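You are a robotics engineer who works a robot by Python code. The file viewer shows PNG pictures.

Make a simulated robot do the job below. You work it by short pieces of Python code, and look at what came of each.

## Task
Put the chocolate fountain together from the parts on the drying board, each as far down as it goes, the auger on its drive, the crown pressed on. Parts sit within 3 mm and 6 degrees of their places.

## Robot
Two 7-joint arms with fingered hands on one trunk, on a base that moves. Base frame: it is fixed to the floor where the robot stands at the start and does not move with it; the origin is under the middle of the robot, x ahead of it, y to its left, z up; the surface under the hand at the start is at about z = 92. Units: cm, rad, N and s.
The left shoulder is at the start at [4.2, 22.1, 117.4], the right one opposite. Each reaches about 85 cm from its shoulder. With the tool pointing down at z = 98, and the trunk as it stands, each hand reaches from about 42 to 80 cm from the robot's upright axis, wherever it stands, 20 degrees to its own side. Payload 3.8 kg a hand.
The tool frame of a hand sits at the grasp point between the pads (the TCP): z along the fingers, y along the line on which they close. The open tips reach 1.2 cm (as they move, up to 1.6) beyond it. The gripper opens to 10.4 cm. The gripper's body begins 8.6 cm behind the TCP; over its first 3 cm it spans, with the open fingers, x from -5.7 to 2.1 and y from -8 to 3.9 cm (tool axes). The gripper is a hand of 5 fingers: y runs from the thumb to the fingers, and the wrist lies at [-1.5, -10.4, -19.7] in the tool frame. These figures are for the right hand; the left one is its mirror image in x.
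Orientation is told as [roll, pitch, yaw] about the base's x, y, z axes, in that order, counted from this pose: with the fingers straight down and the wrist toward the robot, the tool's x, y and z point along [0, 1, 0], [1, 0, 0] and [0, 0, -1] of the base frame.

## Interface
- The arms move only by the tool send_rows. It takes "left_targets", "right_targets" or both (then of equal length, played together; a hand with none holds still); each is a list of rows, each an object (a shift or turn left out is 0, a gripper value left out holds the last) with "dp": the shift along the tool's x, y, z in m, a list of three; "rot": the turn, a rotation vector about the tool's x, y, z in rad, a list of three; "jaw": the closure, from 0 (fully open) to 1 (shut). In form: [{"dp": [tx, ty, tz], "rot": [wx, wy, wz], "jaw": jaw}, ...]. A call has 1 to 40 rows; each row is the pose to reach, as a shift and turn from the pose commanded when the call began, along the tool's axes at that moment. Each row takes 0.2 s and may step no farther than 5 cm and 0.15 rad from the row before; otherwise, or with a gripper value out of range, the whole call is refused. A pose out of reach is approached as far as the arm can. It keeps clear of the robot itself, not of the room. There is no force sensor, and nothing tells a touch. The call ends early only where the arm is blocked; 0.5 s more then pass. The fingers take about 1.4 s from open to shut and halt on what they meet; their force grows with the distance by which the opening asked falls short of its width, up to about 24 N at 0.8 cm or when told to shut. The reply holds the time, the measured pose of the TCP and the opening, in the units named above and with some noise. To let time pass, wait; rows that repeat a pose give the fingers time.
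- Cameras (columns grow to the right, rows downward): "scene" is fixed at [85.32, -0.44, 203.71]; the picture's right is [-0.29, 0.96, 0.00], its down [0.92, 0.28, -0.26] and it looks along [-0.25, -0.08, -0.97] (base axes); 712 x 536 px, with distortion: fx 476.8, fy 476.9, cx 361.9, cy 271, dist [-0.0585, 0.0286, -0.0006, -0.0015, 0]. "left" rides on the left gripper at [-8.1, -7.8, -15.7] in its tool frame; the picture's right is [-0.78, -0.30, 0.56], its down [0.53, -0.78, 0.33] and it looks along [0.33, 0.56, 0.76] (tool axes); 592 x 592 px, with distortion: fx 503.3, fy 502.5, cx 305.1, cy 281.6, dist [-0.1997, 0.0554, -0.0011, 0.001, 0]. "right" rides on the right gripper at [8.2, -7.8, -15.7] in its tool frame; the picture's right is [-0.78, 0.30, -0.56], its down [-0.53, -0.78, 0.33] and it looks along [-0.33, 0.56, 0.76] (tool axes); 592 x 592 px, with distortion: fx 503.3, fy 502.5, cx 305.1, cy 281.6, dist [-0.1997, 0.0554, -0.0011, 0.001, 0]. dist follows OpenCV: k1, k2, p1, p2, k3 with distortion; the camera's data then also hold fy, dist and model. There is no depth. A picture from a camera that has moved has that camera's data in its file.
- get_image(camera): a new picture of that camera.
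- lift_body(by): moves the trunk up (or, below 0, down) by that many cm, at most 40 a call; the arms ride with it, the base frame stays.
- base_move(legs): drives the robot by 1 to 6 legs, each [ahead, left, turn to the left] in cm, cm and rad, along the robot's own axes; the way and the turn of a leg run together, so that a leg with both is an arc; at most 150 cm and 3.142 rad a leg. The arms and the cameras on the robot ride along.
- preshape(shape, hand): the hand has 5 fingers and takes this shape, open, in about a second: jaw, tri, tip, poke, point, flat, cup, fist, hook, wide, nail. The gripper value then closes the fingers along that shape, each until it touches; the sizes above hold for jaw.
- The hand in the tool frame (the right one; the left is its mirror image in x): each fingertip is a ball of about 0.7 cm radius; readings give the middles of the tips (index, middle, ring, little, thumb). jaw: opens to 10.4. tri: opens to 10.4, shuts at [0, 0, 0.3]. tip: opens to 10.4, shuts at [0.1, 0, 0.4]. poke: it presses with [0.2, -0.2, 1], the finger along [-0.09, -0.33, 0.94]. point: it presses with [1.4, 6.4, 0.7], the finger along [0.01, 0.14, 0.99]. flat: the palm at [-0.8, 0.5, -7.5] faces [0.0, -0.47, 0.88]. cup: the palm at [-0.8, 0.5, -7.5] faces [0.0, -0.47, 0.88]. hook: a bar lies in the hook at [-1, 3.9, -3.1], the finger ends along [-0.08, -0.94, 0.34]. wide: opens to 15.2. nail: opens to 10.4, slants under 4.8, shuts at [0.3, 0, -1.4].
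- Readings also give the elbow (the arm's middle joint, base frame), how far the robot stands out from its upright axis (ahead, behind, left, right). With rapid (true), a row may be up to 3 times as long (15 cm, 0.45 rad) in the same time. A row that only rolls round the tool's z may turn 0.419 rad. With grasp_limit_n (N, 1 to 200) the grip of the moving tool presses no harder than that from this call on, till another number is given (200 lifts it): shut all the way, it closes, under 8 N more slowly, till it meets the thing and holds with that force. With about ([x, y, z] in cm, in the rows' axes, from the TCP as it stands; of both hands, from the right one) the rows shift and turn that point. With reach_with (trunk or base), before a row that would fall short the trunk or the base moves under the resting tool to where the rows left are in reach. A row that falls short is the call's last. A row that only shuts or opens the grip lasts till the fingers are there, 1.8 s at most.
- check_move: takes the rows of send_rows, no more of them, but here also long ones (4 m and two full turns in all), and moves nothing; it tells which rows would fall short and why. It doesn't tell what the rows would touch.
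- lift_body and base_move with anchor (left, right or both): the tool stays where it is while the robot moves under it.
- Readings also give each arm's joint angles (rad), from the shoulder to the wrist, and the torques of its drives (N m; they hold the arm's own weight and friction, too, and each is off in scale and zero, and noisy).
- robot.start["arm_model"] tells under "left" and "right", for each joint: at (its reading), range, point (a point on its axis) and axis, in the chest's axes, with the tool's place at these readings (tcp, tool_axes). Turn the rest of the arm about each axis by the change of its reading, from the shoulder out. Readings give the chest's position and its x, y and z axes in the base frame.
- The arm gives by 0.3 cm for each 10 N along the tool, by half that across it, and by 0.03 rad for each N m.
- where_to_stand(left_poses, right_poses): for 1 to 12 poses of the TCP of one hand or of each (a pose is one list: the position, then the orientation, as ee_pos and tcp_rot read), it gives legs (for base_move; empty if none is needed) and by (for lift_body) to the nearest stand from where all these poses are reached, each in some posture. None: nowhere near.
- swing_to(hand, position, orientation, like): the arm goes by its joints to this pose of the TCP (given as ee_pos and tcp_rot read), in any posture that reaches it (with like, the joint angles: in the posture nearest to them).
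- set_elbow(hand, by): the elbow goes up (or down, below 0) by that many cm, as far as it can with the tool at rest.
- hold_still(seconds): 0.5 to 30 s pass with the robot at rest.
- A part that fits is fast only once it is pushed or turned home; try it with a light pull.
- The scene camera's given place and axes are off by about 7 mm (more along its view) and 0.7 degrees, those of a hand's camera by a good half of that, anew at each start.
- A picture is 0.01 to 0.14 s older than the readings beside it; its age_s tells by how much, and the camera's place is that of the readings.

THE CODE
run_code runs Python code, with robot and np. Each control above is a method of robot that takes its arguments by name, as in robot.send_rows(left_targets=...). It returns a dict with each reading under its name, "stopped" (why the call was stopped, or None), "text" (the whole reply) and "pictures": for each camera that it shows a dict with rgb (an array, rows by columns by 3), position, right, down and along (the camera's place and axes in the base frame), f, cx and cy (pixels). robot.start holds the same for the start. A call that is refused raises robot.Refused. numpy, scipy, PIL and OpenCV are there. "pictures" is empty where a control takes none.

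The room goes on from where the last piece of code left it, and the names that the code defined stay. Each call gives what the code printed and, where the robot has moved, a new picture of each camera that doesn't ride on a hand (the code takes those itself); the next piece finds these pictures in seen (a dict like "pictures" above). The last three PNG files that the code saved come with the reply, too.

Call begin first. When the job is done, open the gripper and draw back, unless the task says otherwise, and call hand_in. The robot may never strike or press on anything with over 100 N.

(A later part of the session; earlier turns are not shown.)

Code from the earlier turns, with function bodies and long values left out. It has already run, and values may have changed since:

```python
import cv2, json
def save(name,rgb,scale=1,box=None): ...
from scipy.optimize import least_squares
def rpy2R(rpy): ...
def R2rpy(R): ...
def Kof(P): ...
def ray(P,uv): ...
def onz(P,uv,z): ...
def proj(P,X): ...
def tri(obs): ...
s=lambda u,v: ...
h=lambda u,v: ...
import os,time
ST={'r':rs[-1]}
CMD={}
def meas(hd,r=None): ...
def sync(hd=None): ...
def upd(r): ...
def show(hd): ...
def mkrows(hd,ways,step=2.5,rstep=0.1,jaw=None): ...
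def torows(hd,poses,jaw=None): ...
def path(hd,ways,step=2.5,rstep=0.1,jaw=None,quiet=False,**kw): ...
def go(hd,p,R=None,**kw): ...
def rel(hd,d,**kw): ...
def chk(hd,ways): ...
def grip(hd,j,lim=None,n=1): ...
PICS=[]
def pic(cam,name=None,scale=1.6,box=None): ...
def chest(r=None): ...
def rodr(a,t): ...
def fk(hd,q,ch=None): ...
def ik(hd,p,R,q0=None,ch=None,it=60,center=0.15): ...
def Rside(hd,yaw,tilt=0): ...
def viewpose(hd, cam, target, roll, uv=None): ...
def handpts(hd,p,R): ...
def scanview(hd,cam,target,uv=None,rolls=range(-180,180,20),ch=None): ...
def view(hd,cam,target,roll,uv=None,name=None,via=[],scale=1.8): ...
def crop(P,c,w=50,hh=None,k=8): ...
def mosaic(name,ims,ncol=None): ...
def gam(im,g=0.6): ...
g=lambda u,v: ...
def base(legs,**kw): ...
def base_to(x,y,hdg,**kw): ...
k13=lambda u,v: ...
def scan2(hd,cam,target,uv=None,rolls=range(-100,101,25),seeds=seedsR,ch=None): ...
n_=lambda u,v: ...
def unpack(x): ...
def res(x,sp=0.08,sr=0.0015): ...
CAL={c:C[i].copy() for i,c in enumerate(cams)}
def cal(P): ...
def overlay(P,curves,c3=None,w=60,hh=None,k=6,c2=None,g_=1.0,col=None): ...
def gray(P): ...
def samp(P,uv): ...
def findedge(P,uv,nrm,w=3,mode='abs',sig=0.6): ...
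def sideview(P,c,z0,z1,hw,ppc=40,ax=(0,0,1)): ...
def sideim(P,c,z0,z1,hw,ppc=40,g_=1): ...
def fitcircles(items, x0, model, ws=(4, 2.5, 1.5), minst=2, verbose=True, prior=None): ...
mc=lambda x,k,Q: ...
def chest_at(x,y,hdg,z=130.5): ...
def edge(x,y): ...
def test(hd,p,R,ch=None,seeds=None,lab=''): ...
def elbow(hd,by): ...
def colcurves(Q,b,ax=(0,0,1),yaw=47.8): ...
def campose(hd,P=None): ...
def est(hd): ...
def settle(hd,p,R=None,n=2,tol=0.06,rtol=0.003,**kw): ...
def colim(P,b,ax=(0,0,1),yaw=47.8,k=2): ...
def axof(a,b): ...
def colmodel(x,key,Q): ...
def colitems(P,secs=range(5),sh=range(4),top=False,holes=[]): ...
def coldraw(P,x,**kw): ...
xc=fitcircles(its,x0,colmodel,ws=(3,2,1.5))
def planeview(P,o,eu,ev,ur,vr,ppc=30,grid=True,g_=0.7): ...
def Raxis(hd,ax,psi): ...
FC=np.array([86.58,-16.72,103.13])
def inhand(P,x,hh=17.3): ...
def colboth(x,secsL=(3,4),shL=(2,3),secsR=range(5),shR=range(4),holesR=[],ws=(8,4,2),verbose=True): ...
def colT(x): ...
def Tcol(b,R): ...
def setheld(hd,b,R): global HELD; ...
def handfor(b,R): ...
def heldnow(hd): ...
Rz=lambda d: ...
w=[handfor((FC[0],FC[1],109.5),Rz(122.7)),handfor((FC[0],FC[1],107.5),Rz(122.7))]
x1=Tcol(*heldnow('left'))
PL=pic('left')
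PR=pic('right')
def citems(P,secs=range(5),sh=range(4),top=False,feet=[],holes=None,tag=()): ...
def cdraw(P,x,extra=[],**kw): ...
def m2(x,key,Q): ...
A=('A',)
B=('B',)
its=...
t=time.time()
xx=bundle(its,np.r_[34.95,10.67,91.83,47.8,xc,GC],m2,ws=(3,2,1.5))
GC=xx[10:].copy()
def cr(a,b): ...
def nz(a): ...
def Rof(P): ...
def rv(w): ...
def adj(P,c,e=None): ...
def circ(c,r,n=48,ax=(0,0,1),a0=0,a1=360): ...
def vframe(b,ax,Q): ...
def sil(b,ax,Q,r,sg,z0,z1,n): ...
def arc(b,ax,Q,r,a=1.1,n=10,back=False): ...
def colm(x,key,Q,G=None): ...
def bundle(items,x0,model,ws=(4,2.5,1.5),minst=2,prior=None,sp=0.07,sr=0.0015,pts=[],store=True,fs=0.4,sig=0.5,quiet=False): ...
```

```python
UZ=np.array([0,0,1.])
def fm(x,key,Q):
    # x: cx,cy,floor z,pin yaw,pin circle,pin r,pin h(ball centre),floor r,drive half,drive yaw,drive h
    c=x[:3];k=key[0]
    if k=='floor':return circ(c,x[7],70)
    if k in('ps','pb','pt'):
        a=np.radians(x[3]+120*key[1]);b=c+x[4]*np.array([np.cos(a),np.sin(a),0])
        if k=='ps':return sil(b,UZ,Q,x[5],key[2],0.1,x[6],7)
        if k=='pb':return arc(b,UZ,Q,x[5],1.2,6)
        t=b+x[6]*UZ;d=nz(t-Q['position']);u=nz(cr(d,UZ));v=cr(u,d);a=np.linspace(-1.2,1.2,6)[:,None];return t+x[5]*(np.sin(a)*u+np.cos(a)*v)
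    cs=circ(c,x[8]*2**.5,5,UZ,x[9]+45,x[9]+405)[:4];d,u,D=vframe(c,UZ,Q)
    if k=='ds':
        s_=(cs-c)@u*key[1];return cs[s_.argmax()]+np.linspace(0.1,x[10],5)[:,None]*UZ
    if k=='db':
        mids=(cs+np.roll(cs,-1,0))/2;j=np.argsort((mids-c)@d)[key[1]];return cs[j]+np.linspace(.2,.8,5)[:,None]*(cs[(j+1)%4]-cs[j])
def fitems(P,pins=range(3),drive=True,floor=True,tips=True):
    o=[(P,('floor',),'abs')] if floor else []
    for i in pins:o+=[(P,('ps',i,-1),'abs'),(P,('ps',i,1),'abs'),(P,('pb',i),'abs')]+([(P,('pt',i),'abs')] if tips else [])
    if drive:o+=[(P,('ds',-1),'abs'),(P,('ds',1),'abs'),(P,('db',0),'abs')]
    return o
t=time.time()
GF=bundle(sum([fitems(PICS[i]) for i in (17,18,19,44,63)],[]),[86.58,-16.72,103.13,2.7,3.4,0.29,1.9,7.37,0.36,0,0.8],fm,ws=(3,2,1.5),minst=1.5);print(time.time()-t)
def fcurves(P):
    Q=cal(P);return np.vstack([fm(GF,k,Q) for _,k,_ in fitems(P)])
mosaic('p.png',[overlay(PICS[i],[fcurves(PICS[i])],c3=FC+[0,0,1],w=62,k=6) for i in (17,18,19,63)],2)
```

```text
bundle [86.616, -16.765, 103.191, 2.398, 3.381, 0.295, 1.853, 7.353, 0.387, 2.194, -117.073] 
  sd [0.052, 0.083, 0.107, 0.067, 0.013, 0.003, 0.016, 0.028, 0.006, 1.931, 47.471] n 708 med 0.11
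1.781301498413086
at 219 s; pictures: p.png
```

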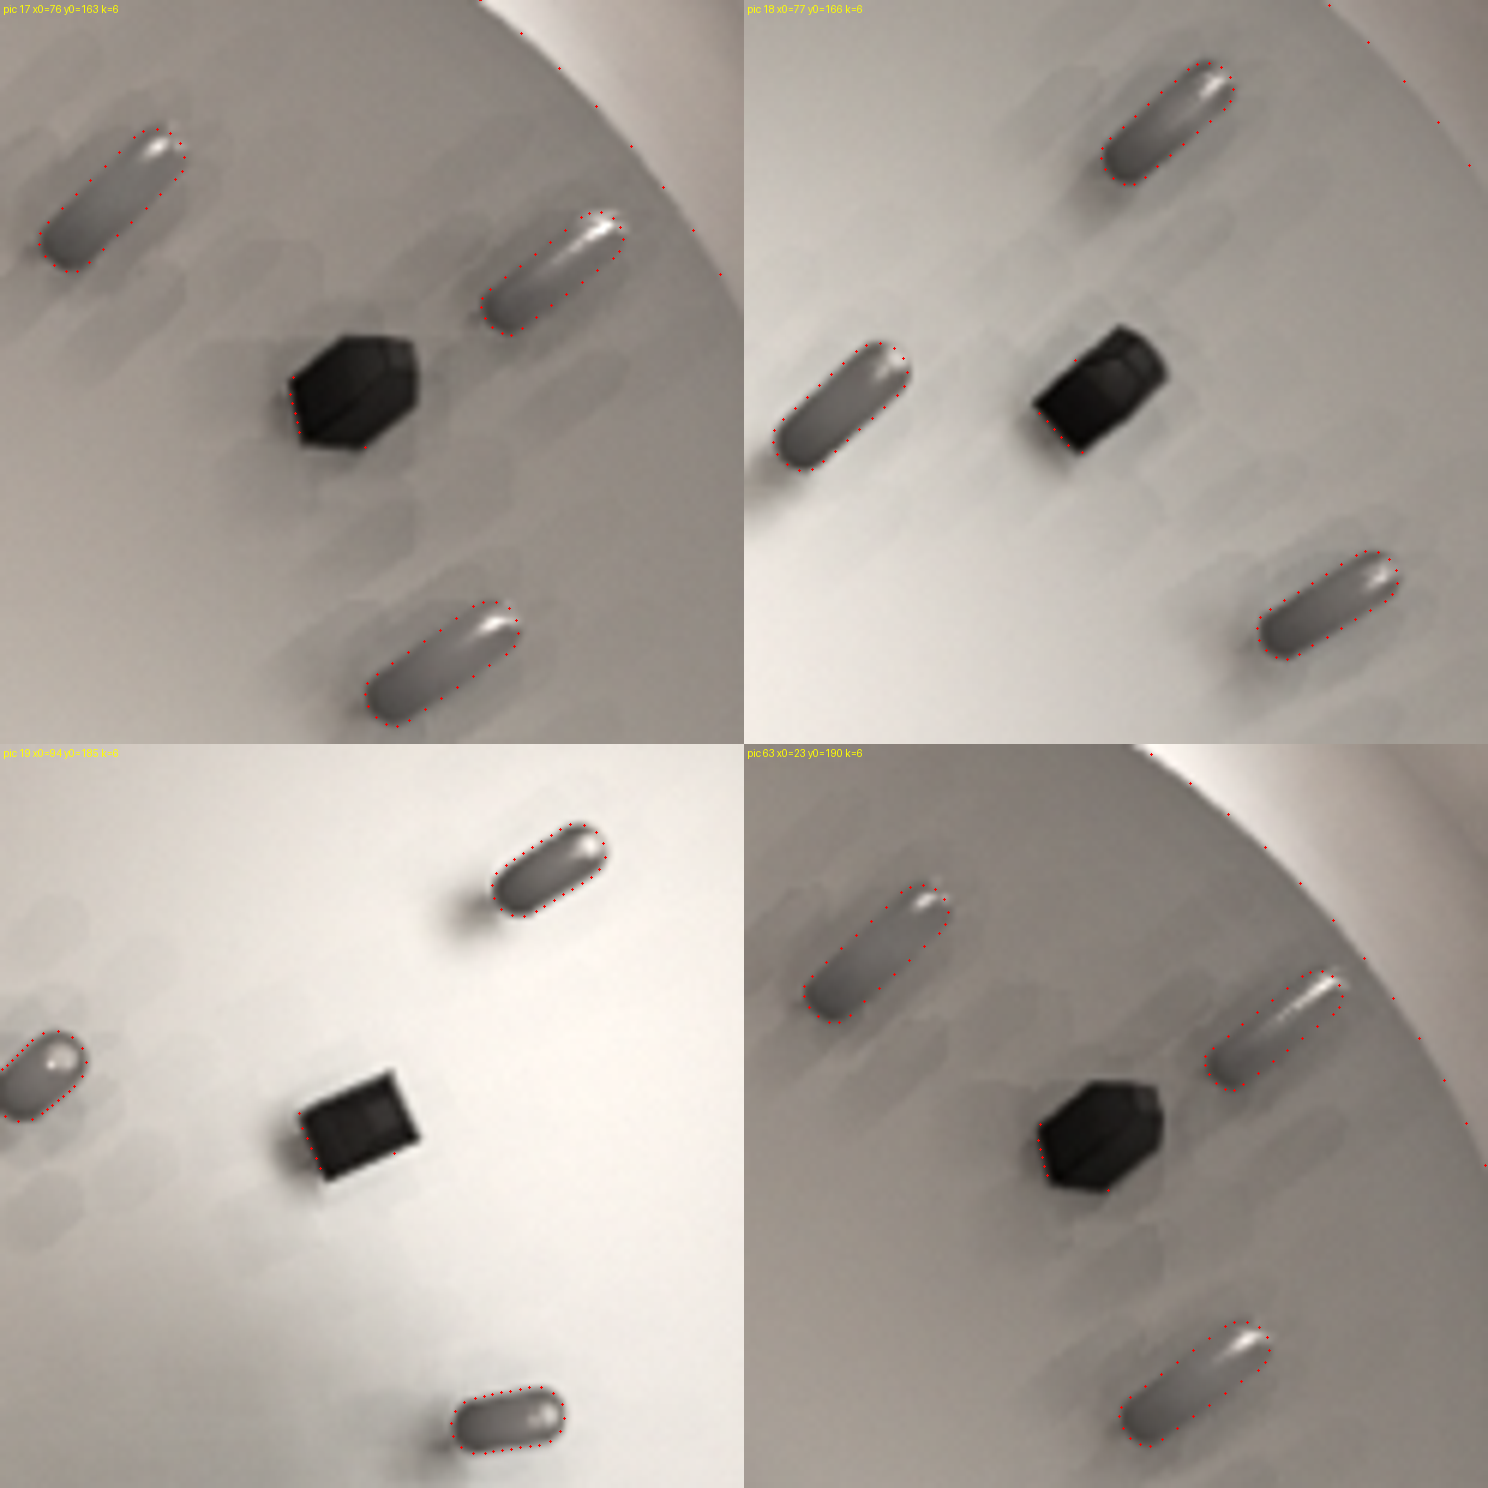

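```python
GF[10]=0.8;GF[9]=2.4;FC=GF[:3].copy()
FK=('floor','ps','pb','pt','ds','db')
def mcf(x,key,Q): return fm(GF,key,Q) if key[0] in FK else colm(x,key,Q)
def measure_col(x,PL,PR,ws=(7,4,2,1.5),pins=(0,2),feet=(1,2),show_=True,extra=[]):
    its=citems(PL,secs=(3,4),sh=(2,3),holes=[2])+[(PL,('s',1,1),'abs')]*0+citems(PR,secs=(0,1,2),sh=(0,1,2),feet=feet)+fitems(PR,pins=pins,tips=False)+extra
    x=bundle(its,x,mcf,ws=ws,minst=1.5)
    print('offset',x[:3]-FC,'tilt deg',np.degrees(x[3:5]),'yaw',x[5]-122.4,'eL',PL['e'],'eR',PR['e'])
    if show_:
        mosaic('a.png',[cdraw(PL,x,[fcurves(PL)],c2=(296,296),w=296,k=1),cdraw(PL,x,[fcurves(PL)],c2=(60,540),w=59,hh=52,k=5)]);cdraw(PR,x,[fcurves(PR)],c3=FC+[0,0,4.5],w=120,hh=120,k=5).save('b.png')
    return x
x2=measure_col(x1+[0,0,0.45,0,0,0],PL,PR)
```

```text
bundle [85.912, -16.12, 107.979, 0.018, -0.022, 120.439] 
  sd [0.018, 0.022, 0.022, 0.001, 0.001, 0.22] n 309 med 0.2
offset [-0.7   0.64  4.79] tilt deg [ 1.05 -1.28] yaw -1.9608054075619492 eL [ 0.02  0.09 -0.26  0.   -0.    0.  ] eR [ 0.02 -0.02 -0.   -0.    0.   -0.  ]
at 219 s; pictures: a.png, b.png
```

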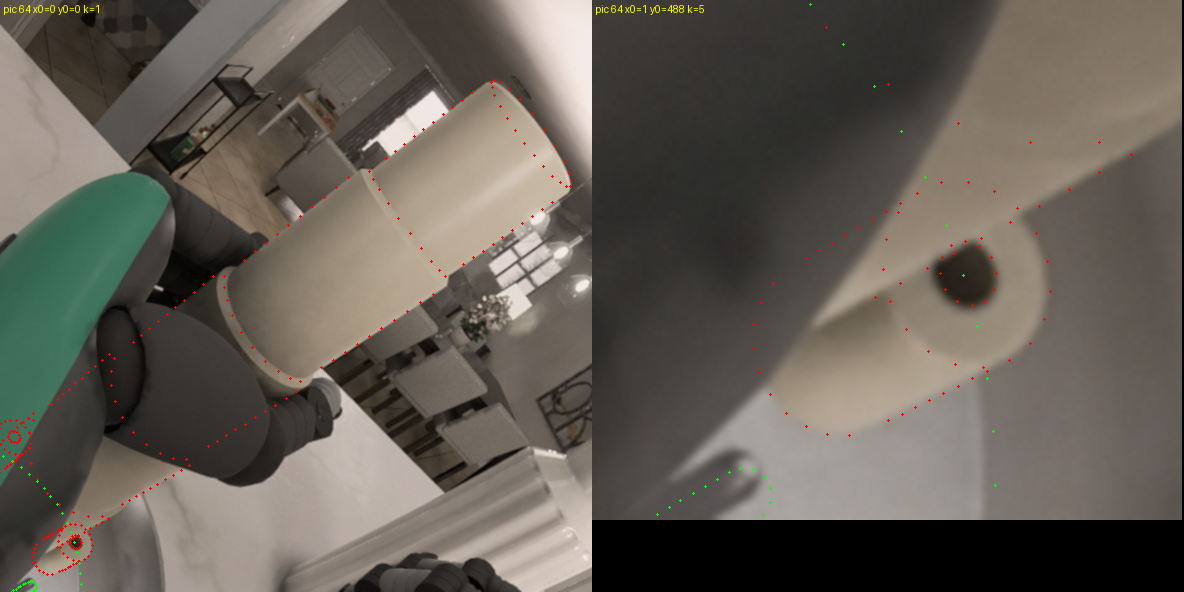

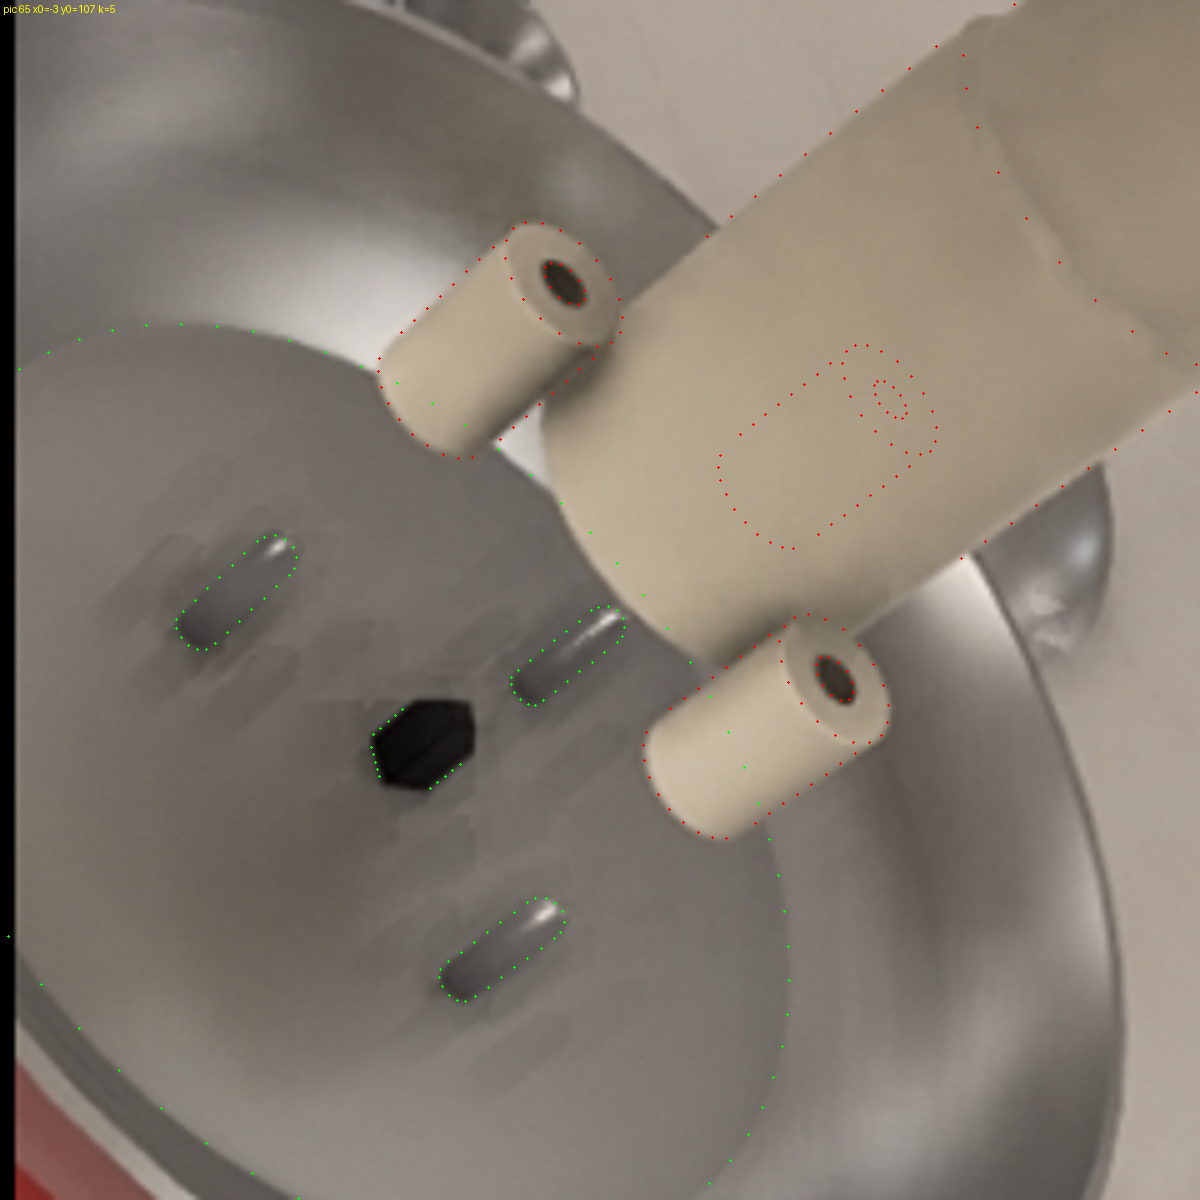

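```python
def correct(hd,bcur,Rcur,bdes,Rdes,**kw):
    D=Rdes@Rcur.T;p,R=CMD[hd];pm,_=est(hd)
    pn=np.array(bdes)+D@(pm-bcur)+(p-pm)
    return go(hd,pn,D@R,**kw)
correct('left',*colT(x2),FC+[0,0,3.4],Rz(122.4),step=0.5,rstep=0.02)
upd(robot.hold_still(seconds=0.5))
PL=pic('left');PR=pic('right')
x2=measure_col(np.r_[FC+[0,0,3.4],0,0,122.4],PL,PR)
for cam in [(92,-41,122),(108,-30,123),(106,-33,118)]:
    print(cam);scan2('right',cam,FC+[0,0,4],uv=(120,220),rolls=(-75,-50,-25),seeds={'c':None})
```

```text
left [89.62, -14.73, 123.8] [-1.565, -0.025, 2.164] gap 1.03 q [0.679, 0.204, -0.541, 1.642, -0.202, -0.649, 2.178] elbow [59.73, -57.07, 108.17] base [83.91, -81.41, 1.454] chest [83.4, -83.77, 129.51]
   err [-0.15  0.06  0.07] [0.002, -0.002, 0.004]
bundle [86.625, -16.784, 106.518, -0.003, -0.001, 122.423] 
  sd [0.017, 0.022, 0.022, 0.001, 0.001, 0.221] n 309 med 0.21
offset [ 0.01 -0.02  3.33] tilt deg [-0.17 -0.09] yaw 0.022679355677226454 eL [ 0.05  0.19 -0.03  0.    0.    0.  ] eR [-0.02 -0.03 -0.03 -0.   -0.    0.  ]
(92, -41, 122)
-75 c tcp [ 95.11 -22.48 117.32] mg 0.68 q [ 1.35  0.68 -1.27  1.83  0.6  -0.92  0.2 ] elbow [124.73 -60.57 124.34] minz 115.4
-50 c tcp [ 96.87 -23.9  114.36] mg 0.61 q [ 1.2   0.76 -1.2   1.9   0.49 -0.92  0.64] elbow [126.36 -62.97 121.66] minz 111.5
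-25 c tcp [ 97.11 -25.79 111.17] mg 0.54 q [ 1.01  0.79 -1.09  1.97  0.35 -0.96  1.08] elbow [126.83 -65.3  118.19] minz 108.1
(108, -30, 123)
-75 c tcp [ 97.01 -14.9  117.91] mg 0.73 q [ 1.28  0.33 -0.75  0.89  1.73 -1.16 -1.65] elbow [116.59 -55.93 122.85] minz 116.1
-50 c tcp [ 99.31 -14.67 115.  ] mg 0.73 q [ 1.26  0.32 -0.72  0.78  1.73 -1.14 -1.34] elbow [116.45 -56.03 122.26] minz 112.2
-25 c tcp [100.9  -15.86 111.86] mg 0.78 q [ 1.18  0.38 -0.71  0.82  1.74 -1.08 -0.95] elbow [117.8  -57.23 120.34] minz 108.9
(106, -33, 118)
-75 c tcp [ 96.83 -16.12 115.68] mg 0.87 q [ 1.05  0.47 -0.71  1.23  1.7  -0.87 -1.54] elbow [119.95 -59.69 117.4 ] minz 113.2
-50 c tcp [ 98.77 -15.91 112.52] mg 0.85 q [ 1.    0.45 -0.66  1.14  1.72 -0.86 -1.23] elbow [119.61 -60.14 116.23] minz 109.0
-25 c tcp [ 99.77 -16.98 109.1 ] mg 0.88 q [ 0.92  0.47 -0.65  1.14  1.74 -0.8  -0.87] elbow [120.11 -61.47 114.67] minz 105.4
at 220 s; pictures: scene, a.png, b.png
```

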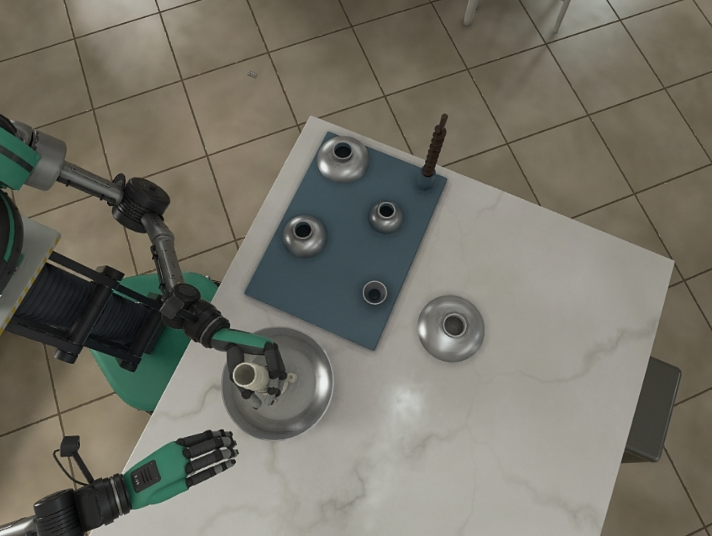

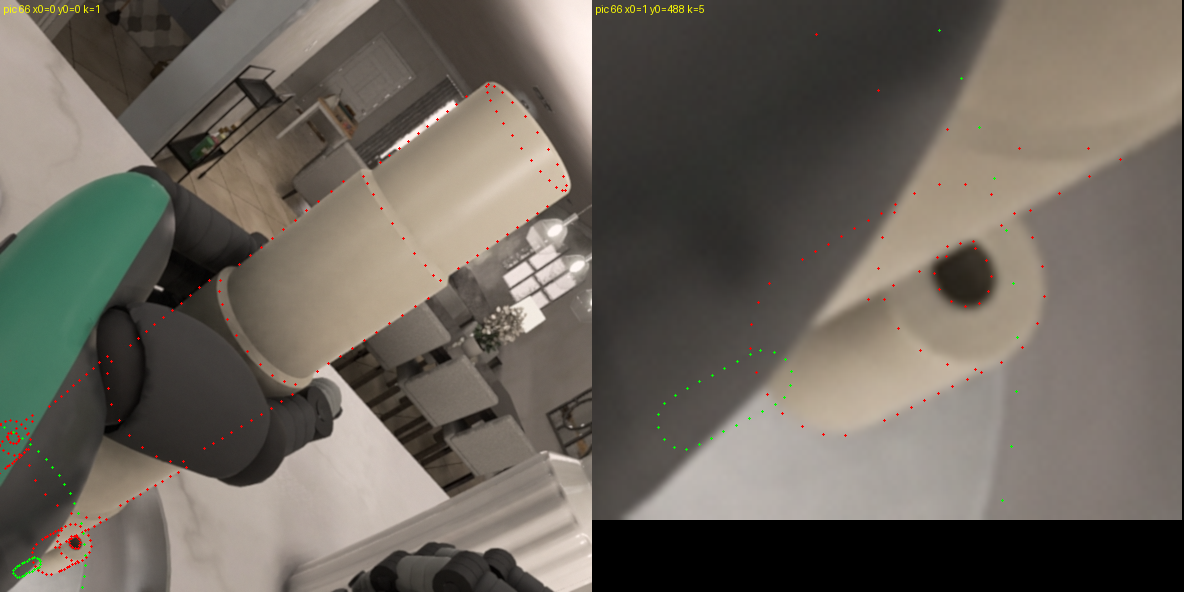

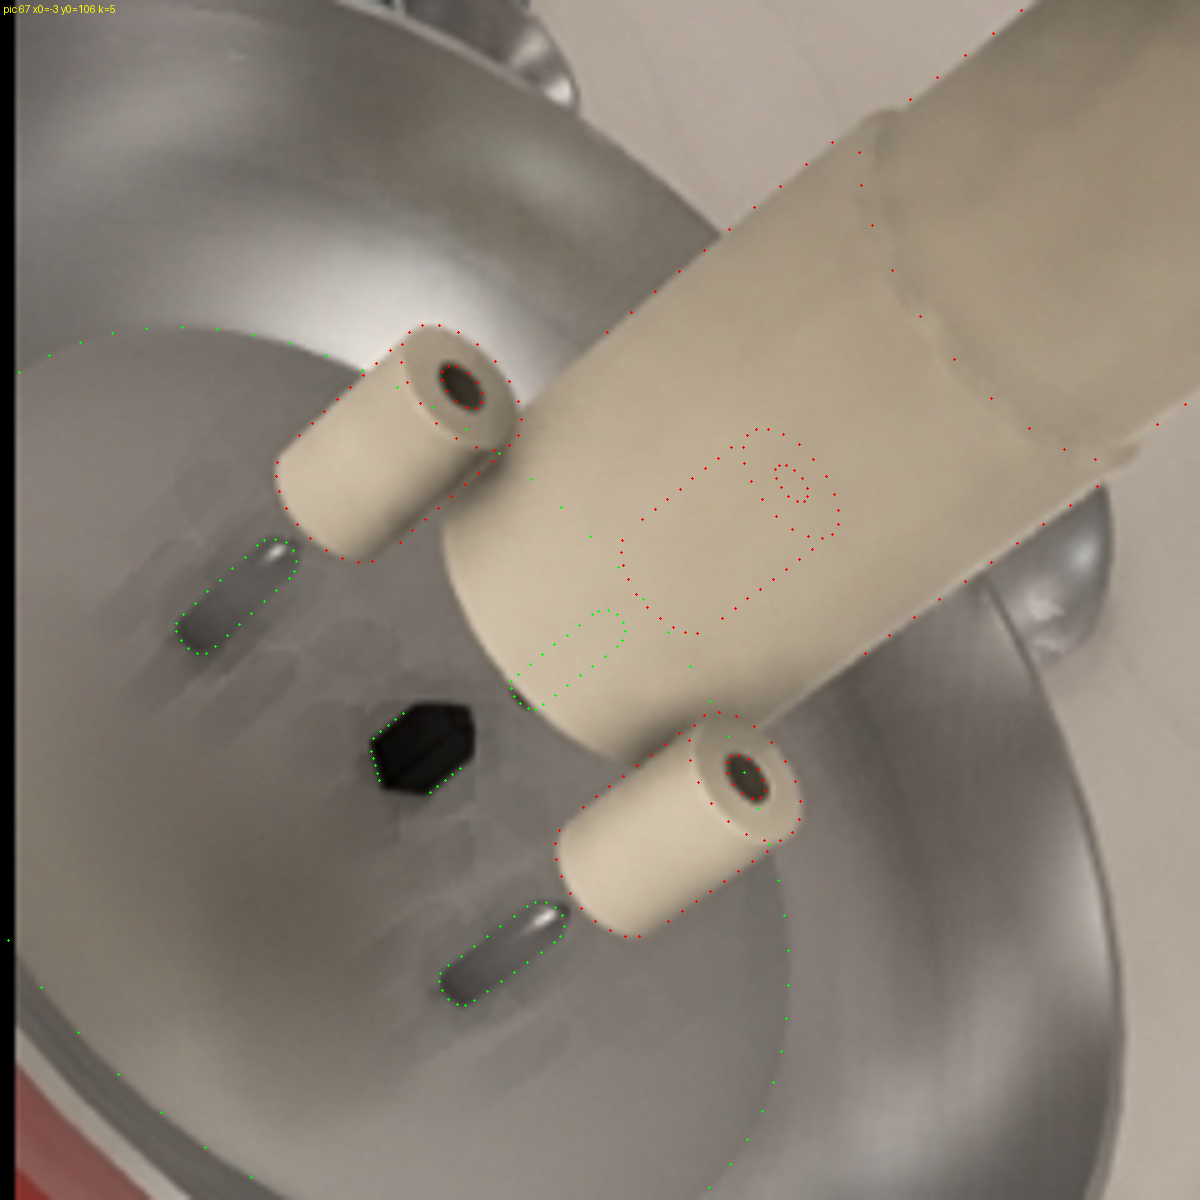

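```python
Pa=view('right',(93,-41,123),FC+[0,0,4],-50,uv=(120,220))
Pb=view('right',(108,-30,124),FC+[0,0,4],-50,uv=(120,220),via=[((102,-20,116),None)])
PL=pic('left')
def ritems(P,pins=(0,2),feet=(1,2)): return citems(P,secs=(0,1,2),sh=(1,),feet=feet)+fitems(P,pins=pins,tips=False)
x3=bundle(ritems(Pa)+ritems(Pb)+ritems(PR),x2,mcf,ws=(5,3,2,1.5),minst=1.5)
print('offset',x3[:3]-FC,'tilt',np.degrees(x3[3:5]),'yaw',x3[5]-122.4,Pa['e'],Pb['e'])
x4=bundle(ritems(Pa)+ritems(Pb),x2,mcf,ws=(3,2,1.5),minst=1.5)
mosaic('a.png',[cdraw(P,x3,[fcurves(P)],c3=FC+[0,0,3.5],w=110,hh=110,k=4) for P in (Pa,Pb)])
```

```text
right [97.41, -24.06, 114.84] [-0.3, -0.444, 2.116] gap 8.48 q [1.292, 0.805, -1.271, 1.901, 0.59, -0.862, 0.614] elbow [127.46, -62.98, 123.95] base [83.91, -81.41, 1.454] chest [83.24, -83.71, 129.57]
  he [  8.22  -7.8  -15.67] [0.002, 0.0045, 0.0001] cmd err [ 0.16 -0.15 -0.13]
right [99.47, -14.72, 115.44] [-0.291, -0.417, 2.869] gap 8.48 q [1.379, 0.412, -1.045, 0.796, 2.014, -1.047, -1.344] elbow [118.17, -56.08, 125.11] base [83.91, -81.41, 1.454] chest [83.23, -83.69, 129.57]
  he [  8.25  -7.88 -15.74] [0.0024, 0.0028, 0.0014] cmd err [-0.04  0.07 -0.13]
bundle [86.803, -17.054, 106.73, -0.011, 0.013, 121.916] 
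  sd [0.009, 0.01, 0.012, 0.001, 0.001, 0.133] n 657 med 0.27
offset [ 0.19 -0.29  3.54] tilt [-0.62  0.76] yaw -0.48368870175114864 [-0.02 -0.05  0.07  0.   -0.    0.  ] [ 0.06  0.02  0.06 -0.    0.    0.  ]
bundle [86.786, -17.066, 106.735, -0.009, 0.013, 122.082] 
  sd [0.01, 0.011, 0.013, 0.001, 0.002, 0.153] n 430 med 0.28
at 226 s; pictures: scene, a.png
```

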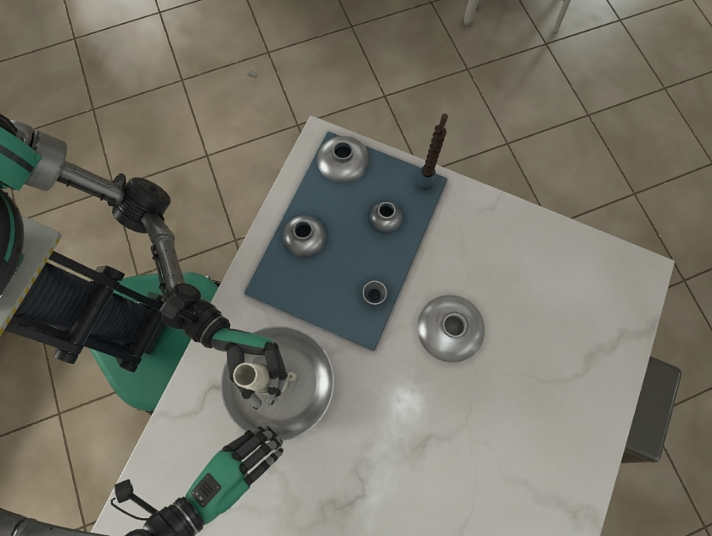

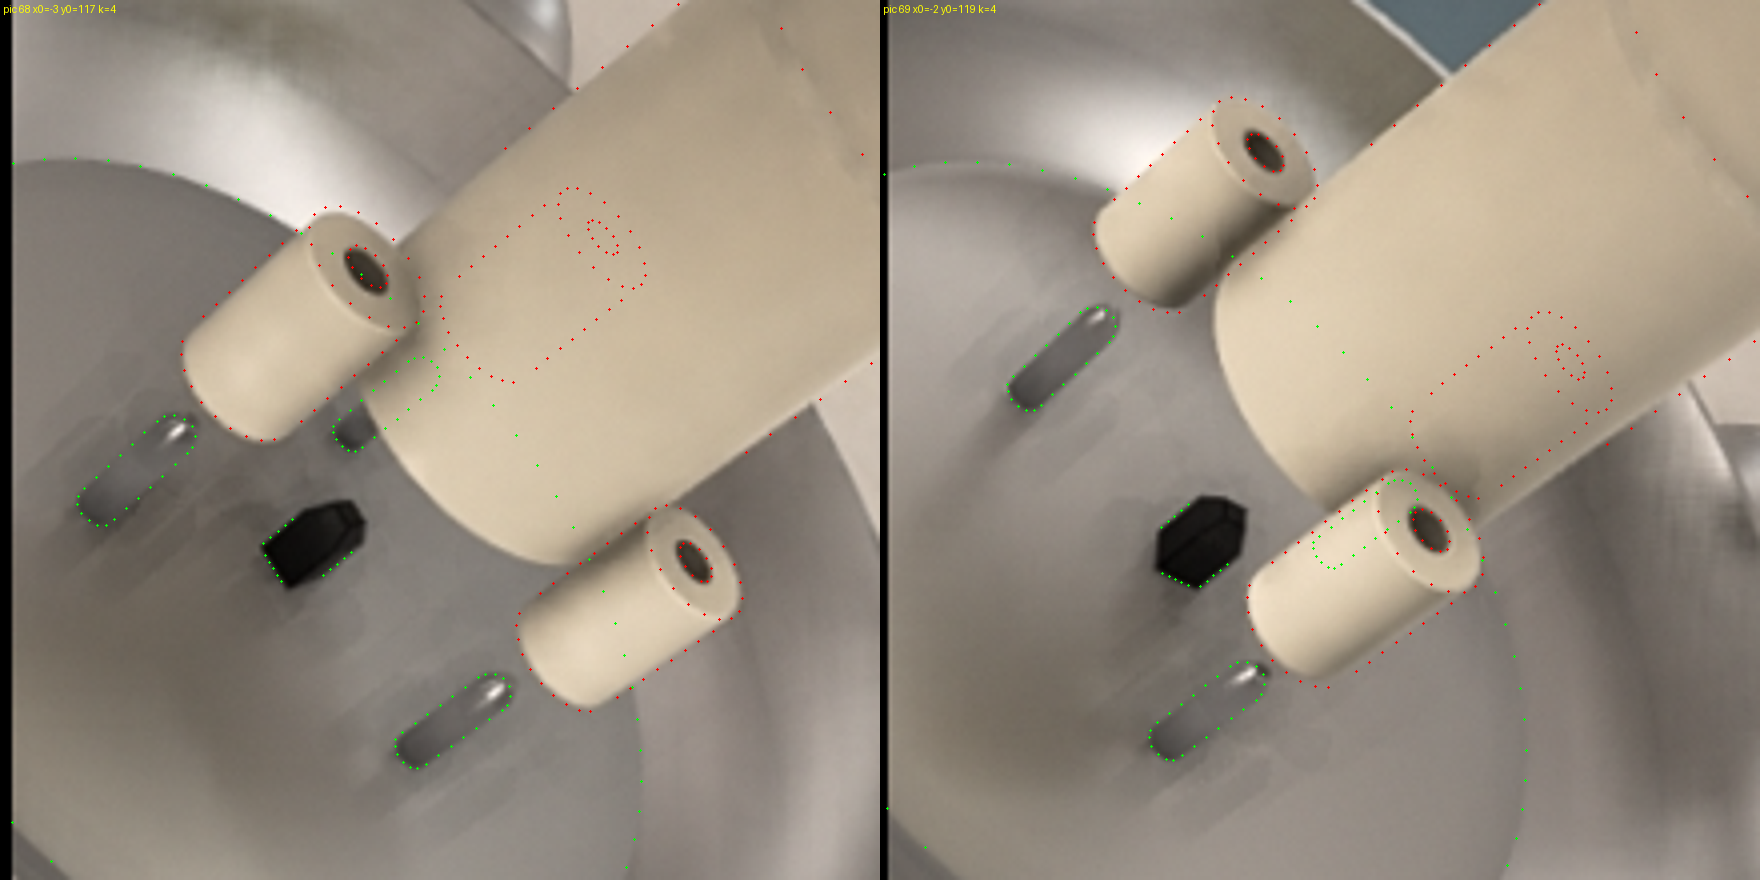

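```python
def lateral(P,x,**kw):
    xs=bundle(ritems(P,**kw),x,mcf,ws=(3,2,1.5),minst=1.5,quiet=True)
    Q=cal(P);d,u,D=vframe(FC,UZ,Q);c=xs[:3]+1.3*axof(xs[3],xs[4]);o,dr=Q['position'],nz(c-Q['position'])
    print(P['id'],'az %.0f'%np.degrees(np.arctan2(-d[1],-d[0])),'off',xs[:3]-FC,'lat %.3f'%((c-FC)@u),'dep %.3f'%((c-FC)@d),'tilt',np.degrees(xs[3:5]),'yaw %.2f'%(xs[5]-122.4))
    return o,dr,xs
def raysx(rr):
    A=sum(np.eye(3)-np.outer(d,d) for o,d,_ in rr);b=sum((np.eye(3)-np.outer(d,d))@o for o,d,_ in rr);X=np.linalg.solve(A,b)
    return X,[np.round((np.eye(3)-np.outer(d,d))@(X-o),3) for o,d,_ in rr]
rr=[lateral(P,x3) for P in (PR,Pa,Pb)]
X,e=raysx(rr);print(X-FC-[0,0,1.3],e)
def mfree(x,key,Q):
    if key[0] in FK:return fm(GF,key,Q)
    G=GC.copy();G[:5]+=x[6];G[10]=x[7];G[11]=x[8];G[12]=x[9];return colm(x,key,Q,G)
x5=bundle(ritems(Pa)+ritems(Pb)+ritems(PR),np.r_[x3,0,GC[10:]],mfree,ws=(3,2,1.5),minst=1.5);print(x5[:3]-FC)
for P in (PICS[66],PL):print(campose('left',P)[0],P['tool'][0],P['st']['left_joint angles'],P['st']['chest position'])
a,b=[cv2.cvtColor(P['rgb'],cv2.COLOR_RGB2GRAY) for P in (PICS[66],PL)]
pp=np.array([[75,542],[490,84],[568,186],[365,172],[445,283],[60,560],[215,90],[430,115],[490,280]],np.float32)[:,None]
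print((cv2.calcOpticalFlowPyrLK(a,b,pp,None,winSize=(13,13),maxLevel=1)[0]-pp)[:,0])
```

```text
67 az -52 off [-0.03  0.03  3.28] lat -0.007 dep 0.046 tilt [-0.1  -0.03] yaw 0.18
68 az -75 off [0.08 0.14 3.29] lat 0.108 dep 0.097 tilt [-0.07 -0.59] yaw -0.30
69 az -32 off [ 0.04 -0.26  3.46] lat -0.188 dep -0.147 tilt [-0.74  0.8 ] yaw -0.32
[ 0.22 -0.33  3.59] [array([-0.03, -0.02,  0.  ]), array([0.01, 0.01, 0.  ]), array([ 0.01,  0.01, -0.01])]
bundle [86.832, -17.138, 106.791, -0.005, 0.009, 122.625, -0.037, 3.367, 2.56, 0.869] 
  sd [0.009, 0.012, 0.013, 0.001, 0.002, 0.117, 0.004, 0.005, 0.008, 0.004] n 675 med 0.2
[ 0.22 -0.37  3.6 ]
[ 89.57 -14.84 123.94] [ 89.64 -14.73 123.82] [0.679, 0.204, -0.541, 1.642, -0.202, -0.649, 2.178] [83.4, -83.77, 129.51]
[ 89.55 -14.82 123.93] [ 89.61 -14.71 123.81] [0.681, 0.204, -0.541, 1.644, -0.201, -0.651, 2.178] [83.23, -83.69, 129.57]
[[  -2.23    0.36]
 [ -96.35  -99.69]
 [   0.24    0.37]
 [ -40.01 -184.7 ]
 [   0.13    0.01]
 [  -1.46    2.4 ]
 [  20.67  -19.44]
 [-105.15  -39.29]
 [   4.71  -10.61]]
at 226 s; pictures: none, as the robot has not moved
```

```python
GC0=GC.copy();GC[:5]+=x5[6];GC[10:]=[3.375,2.565,0.87]
correct('left',*colT(x5),FC+[0,0,2.6],Rz(122.4),step=0.4,rstep=0.02)
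upd(robot.hold_still(seconds=0.5))
Pb=pic('right');PL1=pic('left')
Pa=view('right',(93,-41,123),FC+[0,0,4],-50,uv=(120,220),via=[((102,-20,116),None)]);PL=pic('left')
x0=np.r_[FC+[0,0,2.6],0,0,122.4]
x3=bundle(ritems(Pa)+ritems(Pb),x0,mcf,ws=(5,3,2,1.5),minst=1.5)
print('offset',x3[:3]-FC,'tilt',np.degrees(x3[3:5]),'yaw',x3[5]-122.4,Pa['e'],Pb['e'])
rr=[lateral(P,x3) for P in (Pa,Pb)];print(raysx(rr)[0]-FC-[0,0,1.3])
mosaic('a.png',[cdraw(P,x3,[fcurves(P)],c3=FC+[0,0,3.5],w=110,hh=110,k=4) for P in (Pa,Pb)])
mosaic('b.png',[crop(P,(60,540),59,52,4)[0] for P in (PICS[66],PICS[70],PL1,PL)])
```

```text
left [89.5, -14.48, 122.92] [-1.56, -0.039, 2.154] gap 1.03 q [0.67, 0.211, -0.541, 1.627, -0.204, -0.613, 2.173] elbow [59.52, -57.17, 108.0] base [83.91, -81.41, 1.453] chest [83.23, -83.69, 129.57]
   err [-0.15  0.1   0.19] [0.002, 0.005, -0.002]
right [97.35, -24.01, 114.95] [-0.302, -0.443, 2.117] gap 8.48 q [1.295, 0.803, -1.276, 1.895, 0.592, -0.862, 0.613] elbow [127.13, -63.24, 124.0] base [83.91, -81.41, 1.454] chest [83.35, -83.61, 129.65]
  he [  8.14  -7.93 -15.62] [0.0013, 0.0026, -0.0014] cmd err [ 0.1  -0.1  -0.02]
bundle [86.348, -16.714, 105.692, 0.013, -0.001, 122.186] 
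  sd [0.009, 0.01, 0.012, 0.001, 0.002, 0.127] n 445 med 0.19
offset [-0.27  0.05  2.5 ] tilt [ 0.76 -0.06] yaw -0.21379464268812853 [-0.04  0.08  0.07  0.    0.   -0.  ] [-0.04 -0.05 -0.01  0.   -0.    0.  ]
73 az -75 off [-0.26 -0.01  2.56] lat -0.238 dep 0.043 tilt [ 0.77 -0.4 ] yaw -0.27
71 az -32 off [-0.14 -0.    2.6 ] lat -0.067 dep 0.106 tilt [0.44 0.17] yaw -0.55
[-0.27  0.09  2.48]
at 230 s; pictures: scene, a.png, b.png
```

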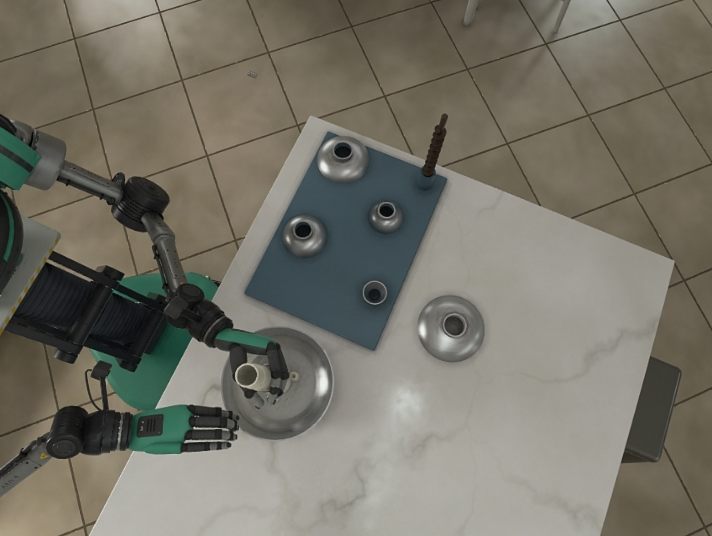

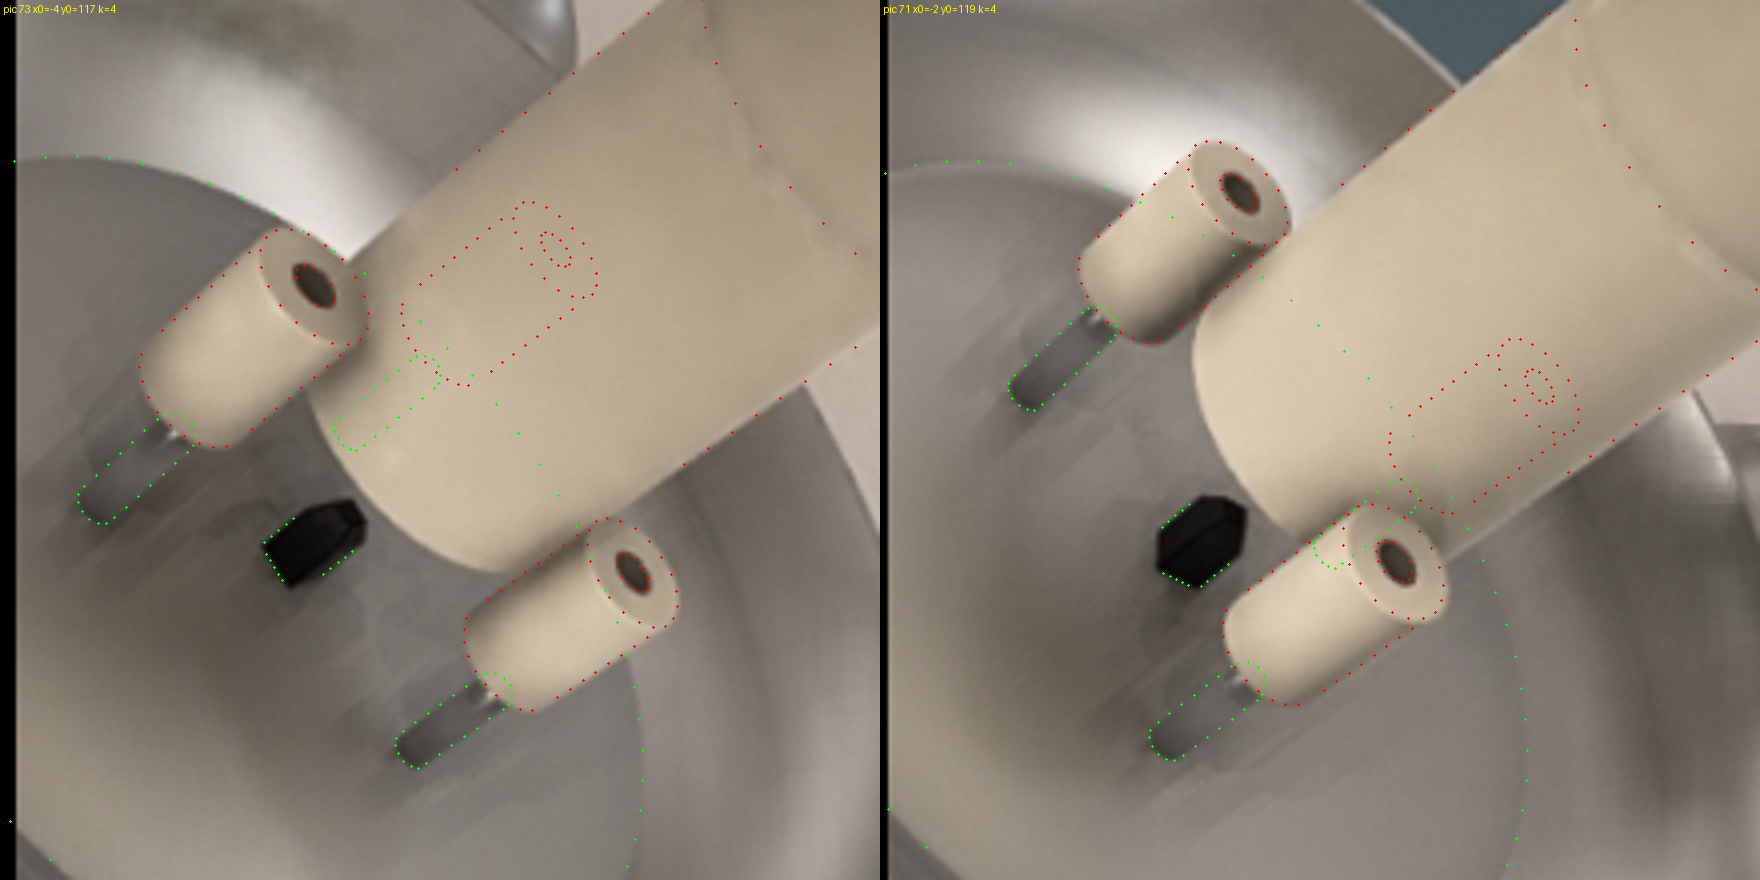

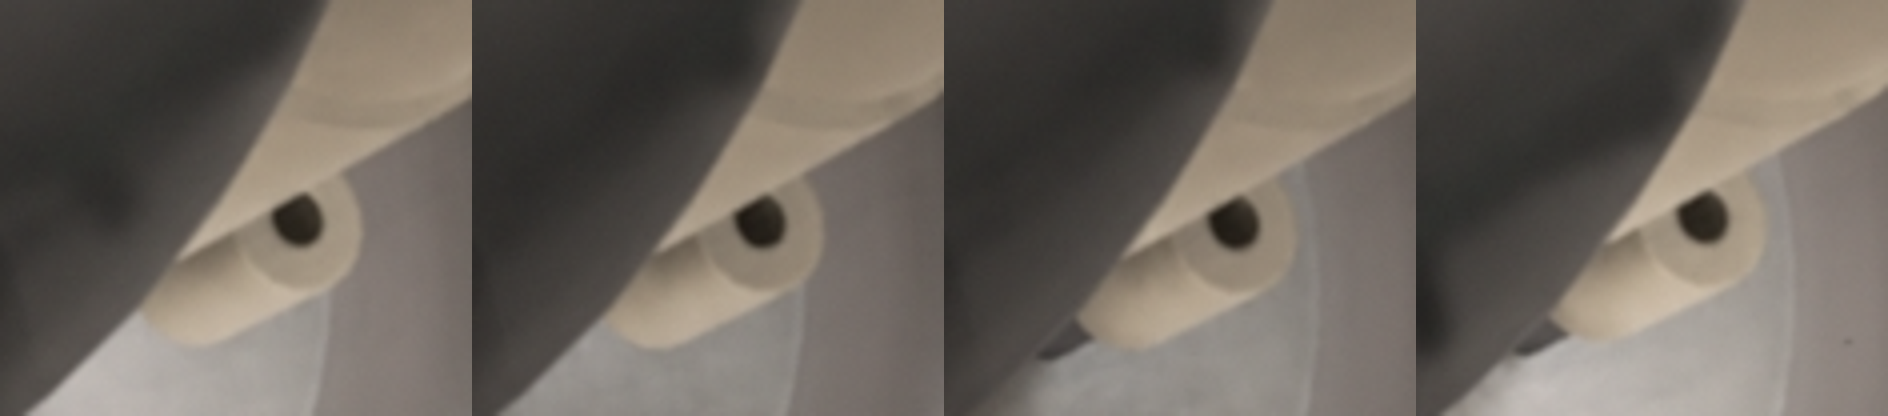

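```python
xs=rr[0][2].copy();xs[:3]=FC+[-0.26,0.02,2.54];xs[3:5]=[0.011,-0.002]
correct('left',*colT(xs),FC+[0,0,2.5],Rz(122.4),step=0.4,rstep=0.02)
Pa=pic('right');o,d,xs=lateral(Pa,np.r_[FC+[0,0,2.5],0,0,122.4])
off=xs[:2]-FC[:2]
if np.linalg.norm(off)>0.08:
    rel('left',(-off[0],-off[1],0));Pa=pic('right');o,d,xs=lateral(Pa,np.r_[FC+[0,0,2.5],0,0,122.4]);off=xs[:2]-FC[:2]
if np.linalg.norm(off)<0.15:
    rel('left',(0,0,-1.0),step=0.25);Pa=pic('right');o,d,xs=lateral(Pa,xs-[0,0,1,0,0,0])
PL=pic('left');print(ST['r']['left_joint torques'])
mosaic('a.png',[cdraw(Pa,xs,[fcurves(Pa)],c3=FC+[0,0,3.5],w=110,hh=110,k=4),crop(PL,(60,540),59,52,6)[0]])
```

```text
left [89.53, -14.61, 122.85] [-1.567, -0.026, 2.165] gap 0.96 q [0.658, 0.194, -0.532, 1.625, -0.225, -0.614, 2.185] elbow [59.9, -57.69, 107.83] base [83.91, -81.41, 1.454] chest [83.35, -83.61, 129.65]
   err [-0.18 -0.06  0.13] [-0.003, 0.003, 0.004]
75 az -75 off [ 0.07 -0.09  2.52] lat 0.043 dep -0.112 tilt [ 0.07 -0.16] yaw 0.36
left [89.51, -14.51, 122.72] [-1.568, -0.028, 2.164] gap 0.96 q [0.658, 0.195, -0.531, 1.621, -0.227, -0.607, 2.185] elbow [59.95, -57.37, 107.78] base [83.91, -81.41, 1.454] chest [83.35, -83.61, 129.65]
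   err [-0.13 -0.05 -0.  ] [-0.001, 0.003, 0.003]
76 az -75 off [-0.01  0.04  2.45] lat 0.002 dep 0.033 tilt [ 0.02 -0.2 ] yaw 0.49
left [89.5, -14.44, 121.91] [-1.568, -0.028, 2.164] gap 0.95 q [0.661, 0.216, -0.56, 1.613, -0.255, -0.599, 2.246] elbow [59.38, -57.6, 107.86] base [83.91, -81.41, 1.454] chest [83.32, -83.72, 129.62]
   err [-0.14  0.02  0.19] [-0.001, 0.003, 0.003]
77 az -75 off [ 0.03 -0.05  1.54] lat 0.019 dep -0.047 tilt [0.04 0.33] yaw 0.42
[16.11, -1.45, 4.46, 7.35, -0.48, 1.49, -0.14]
at 233 s; pictures: scene, a.png
```

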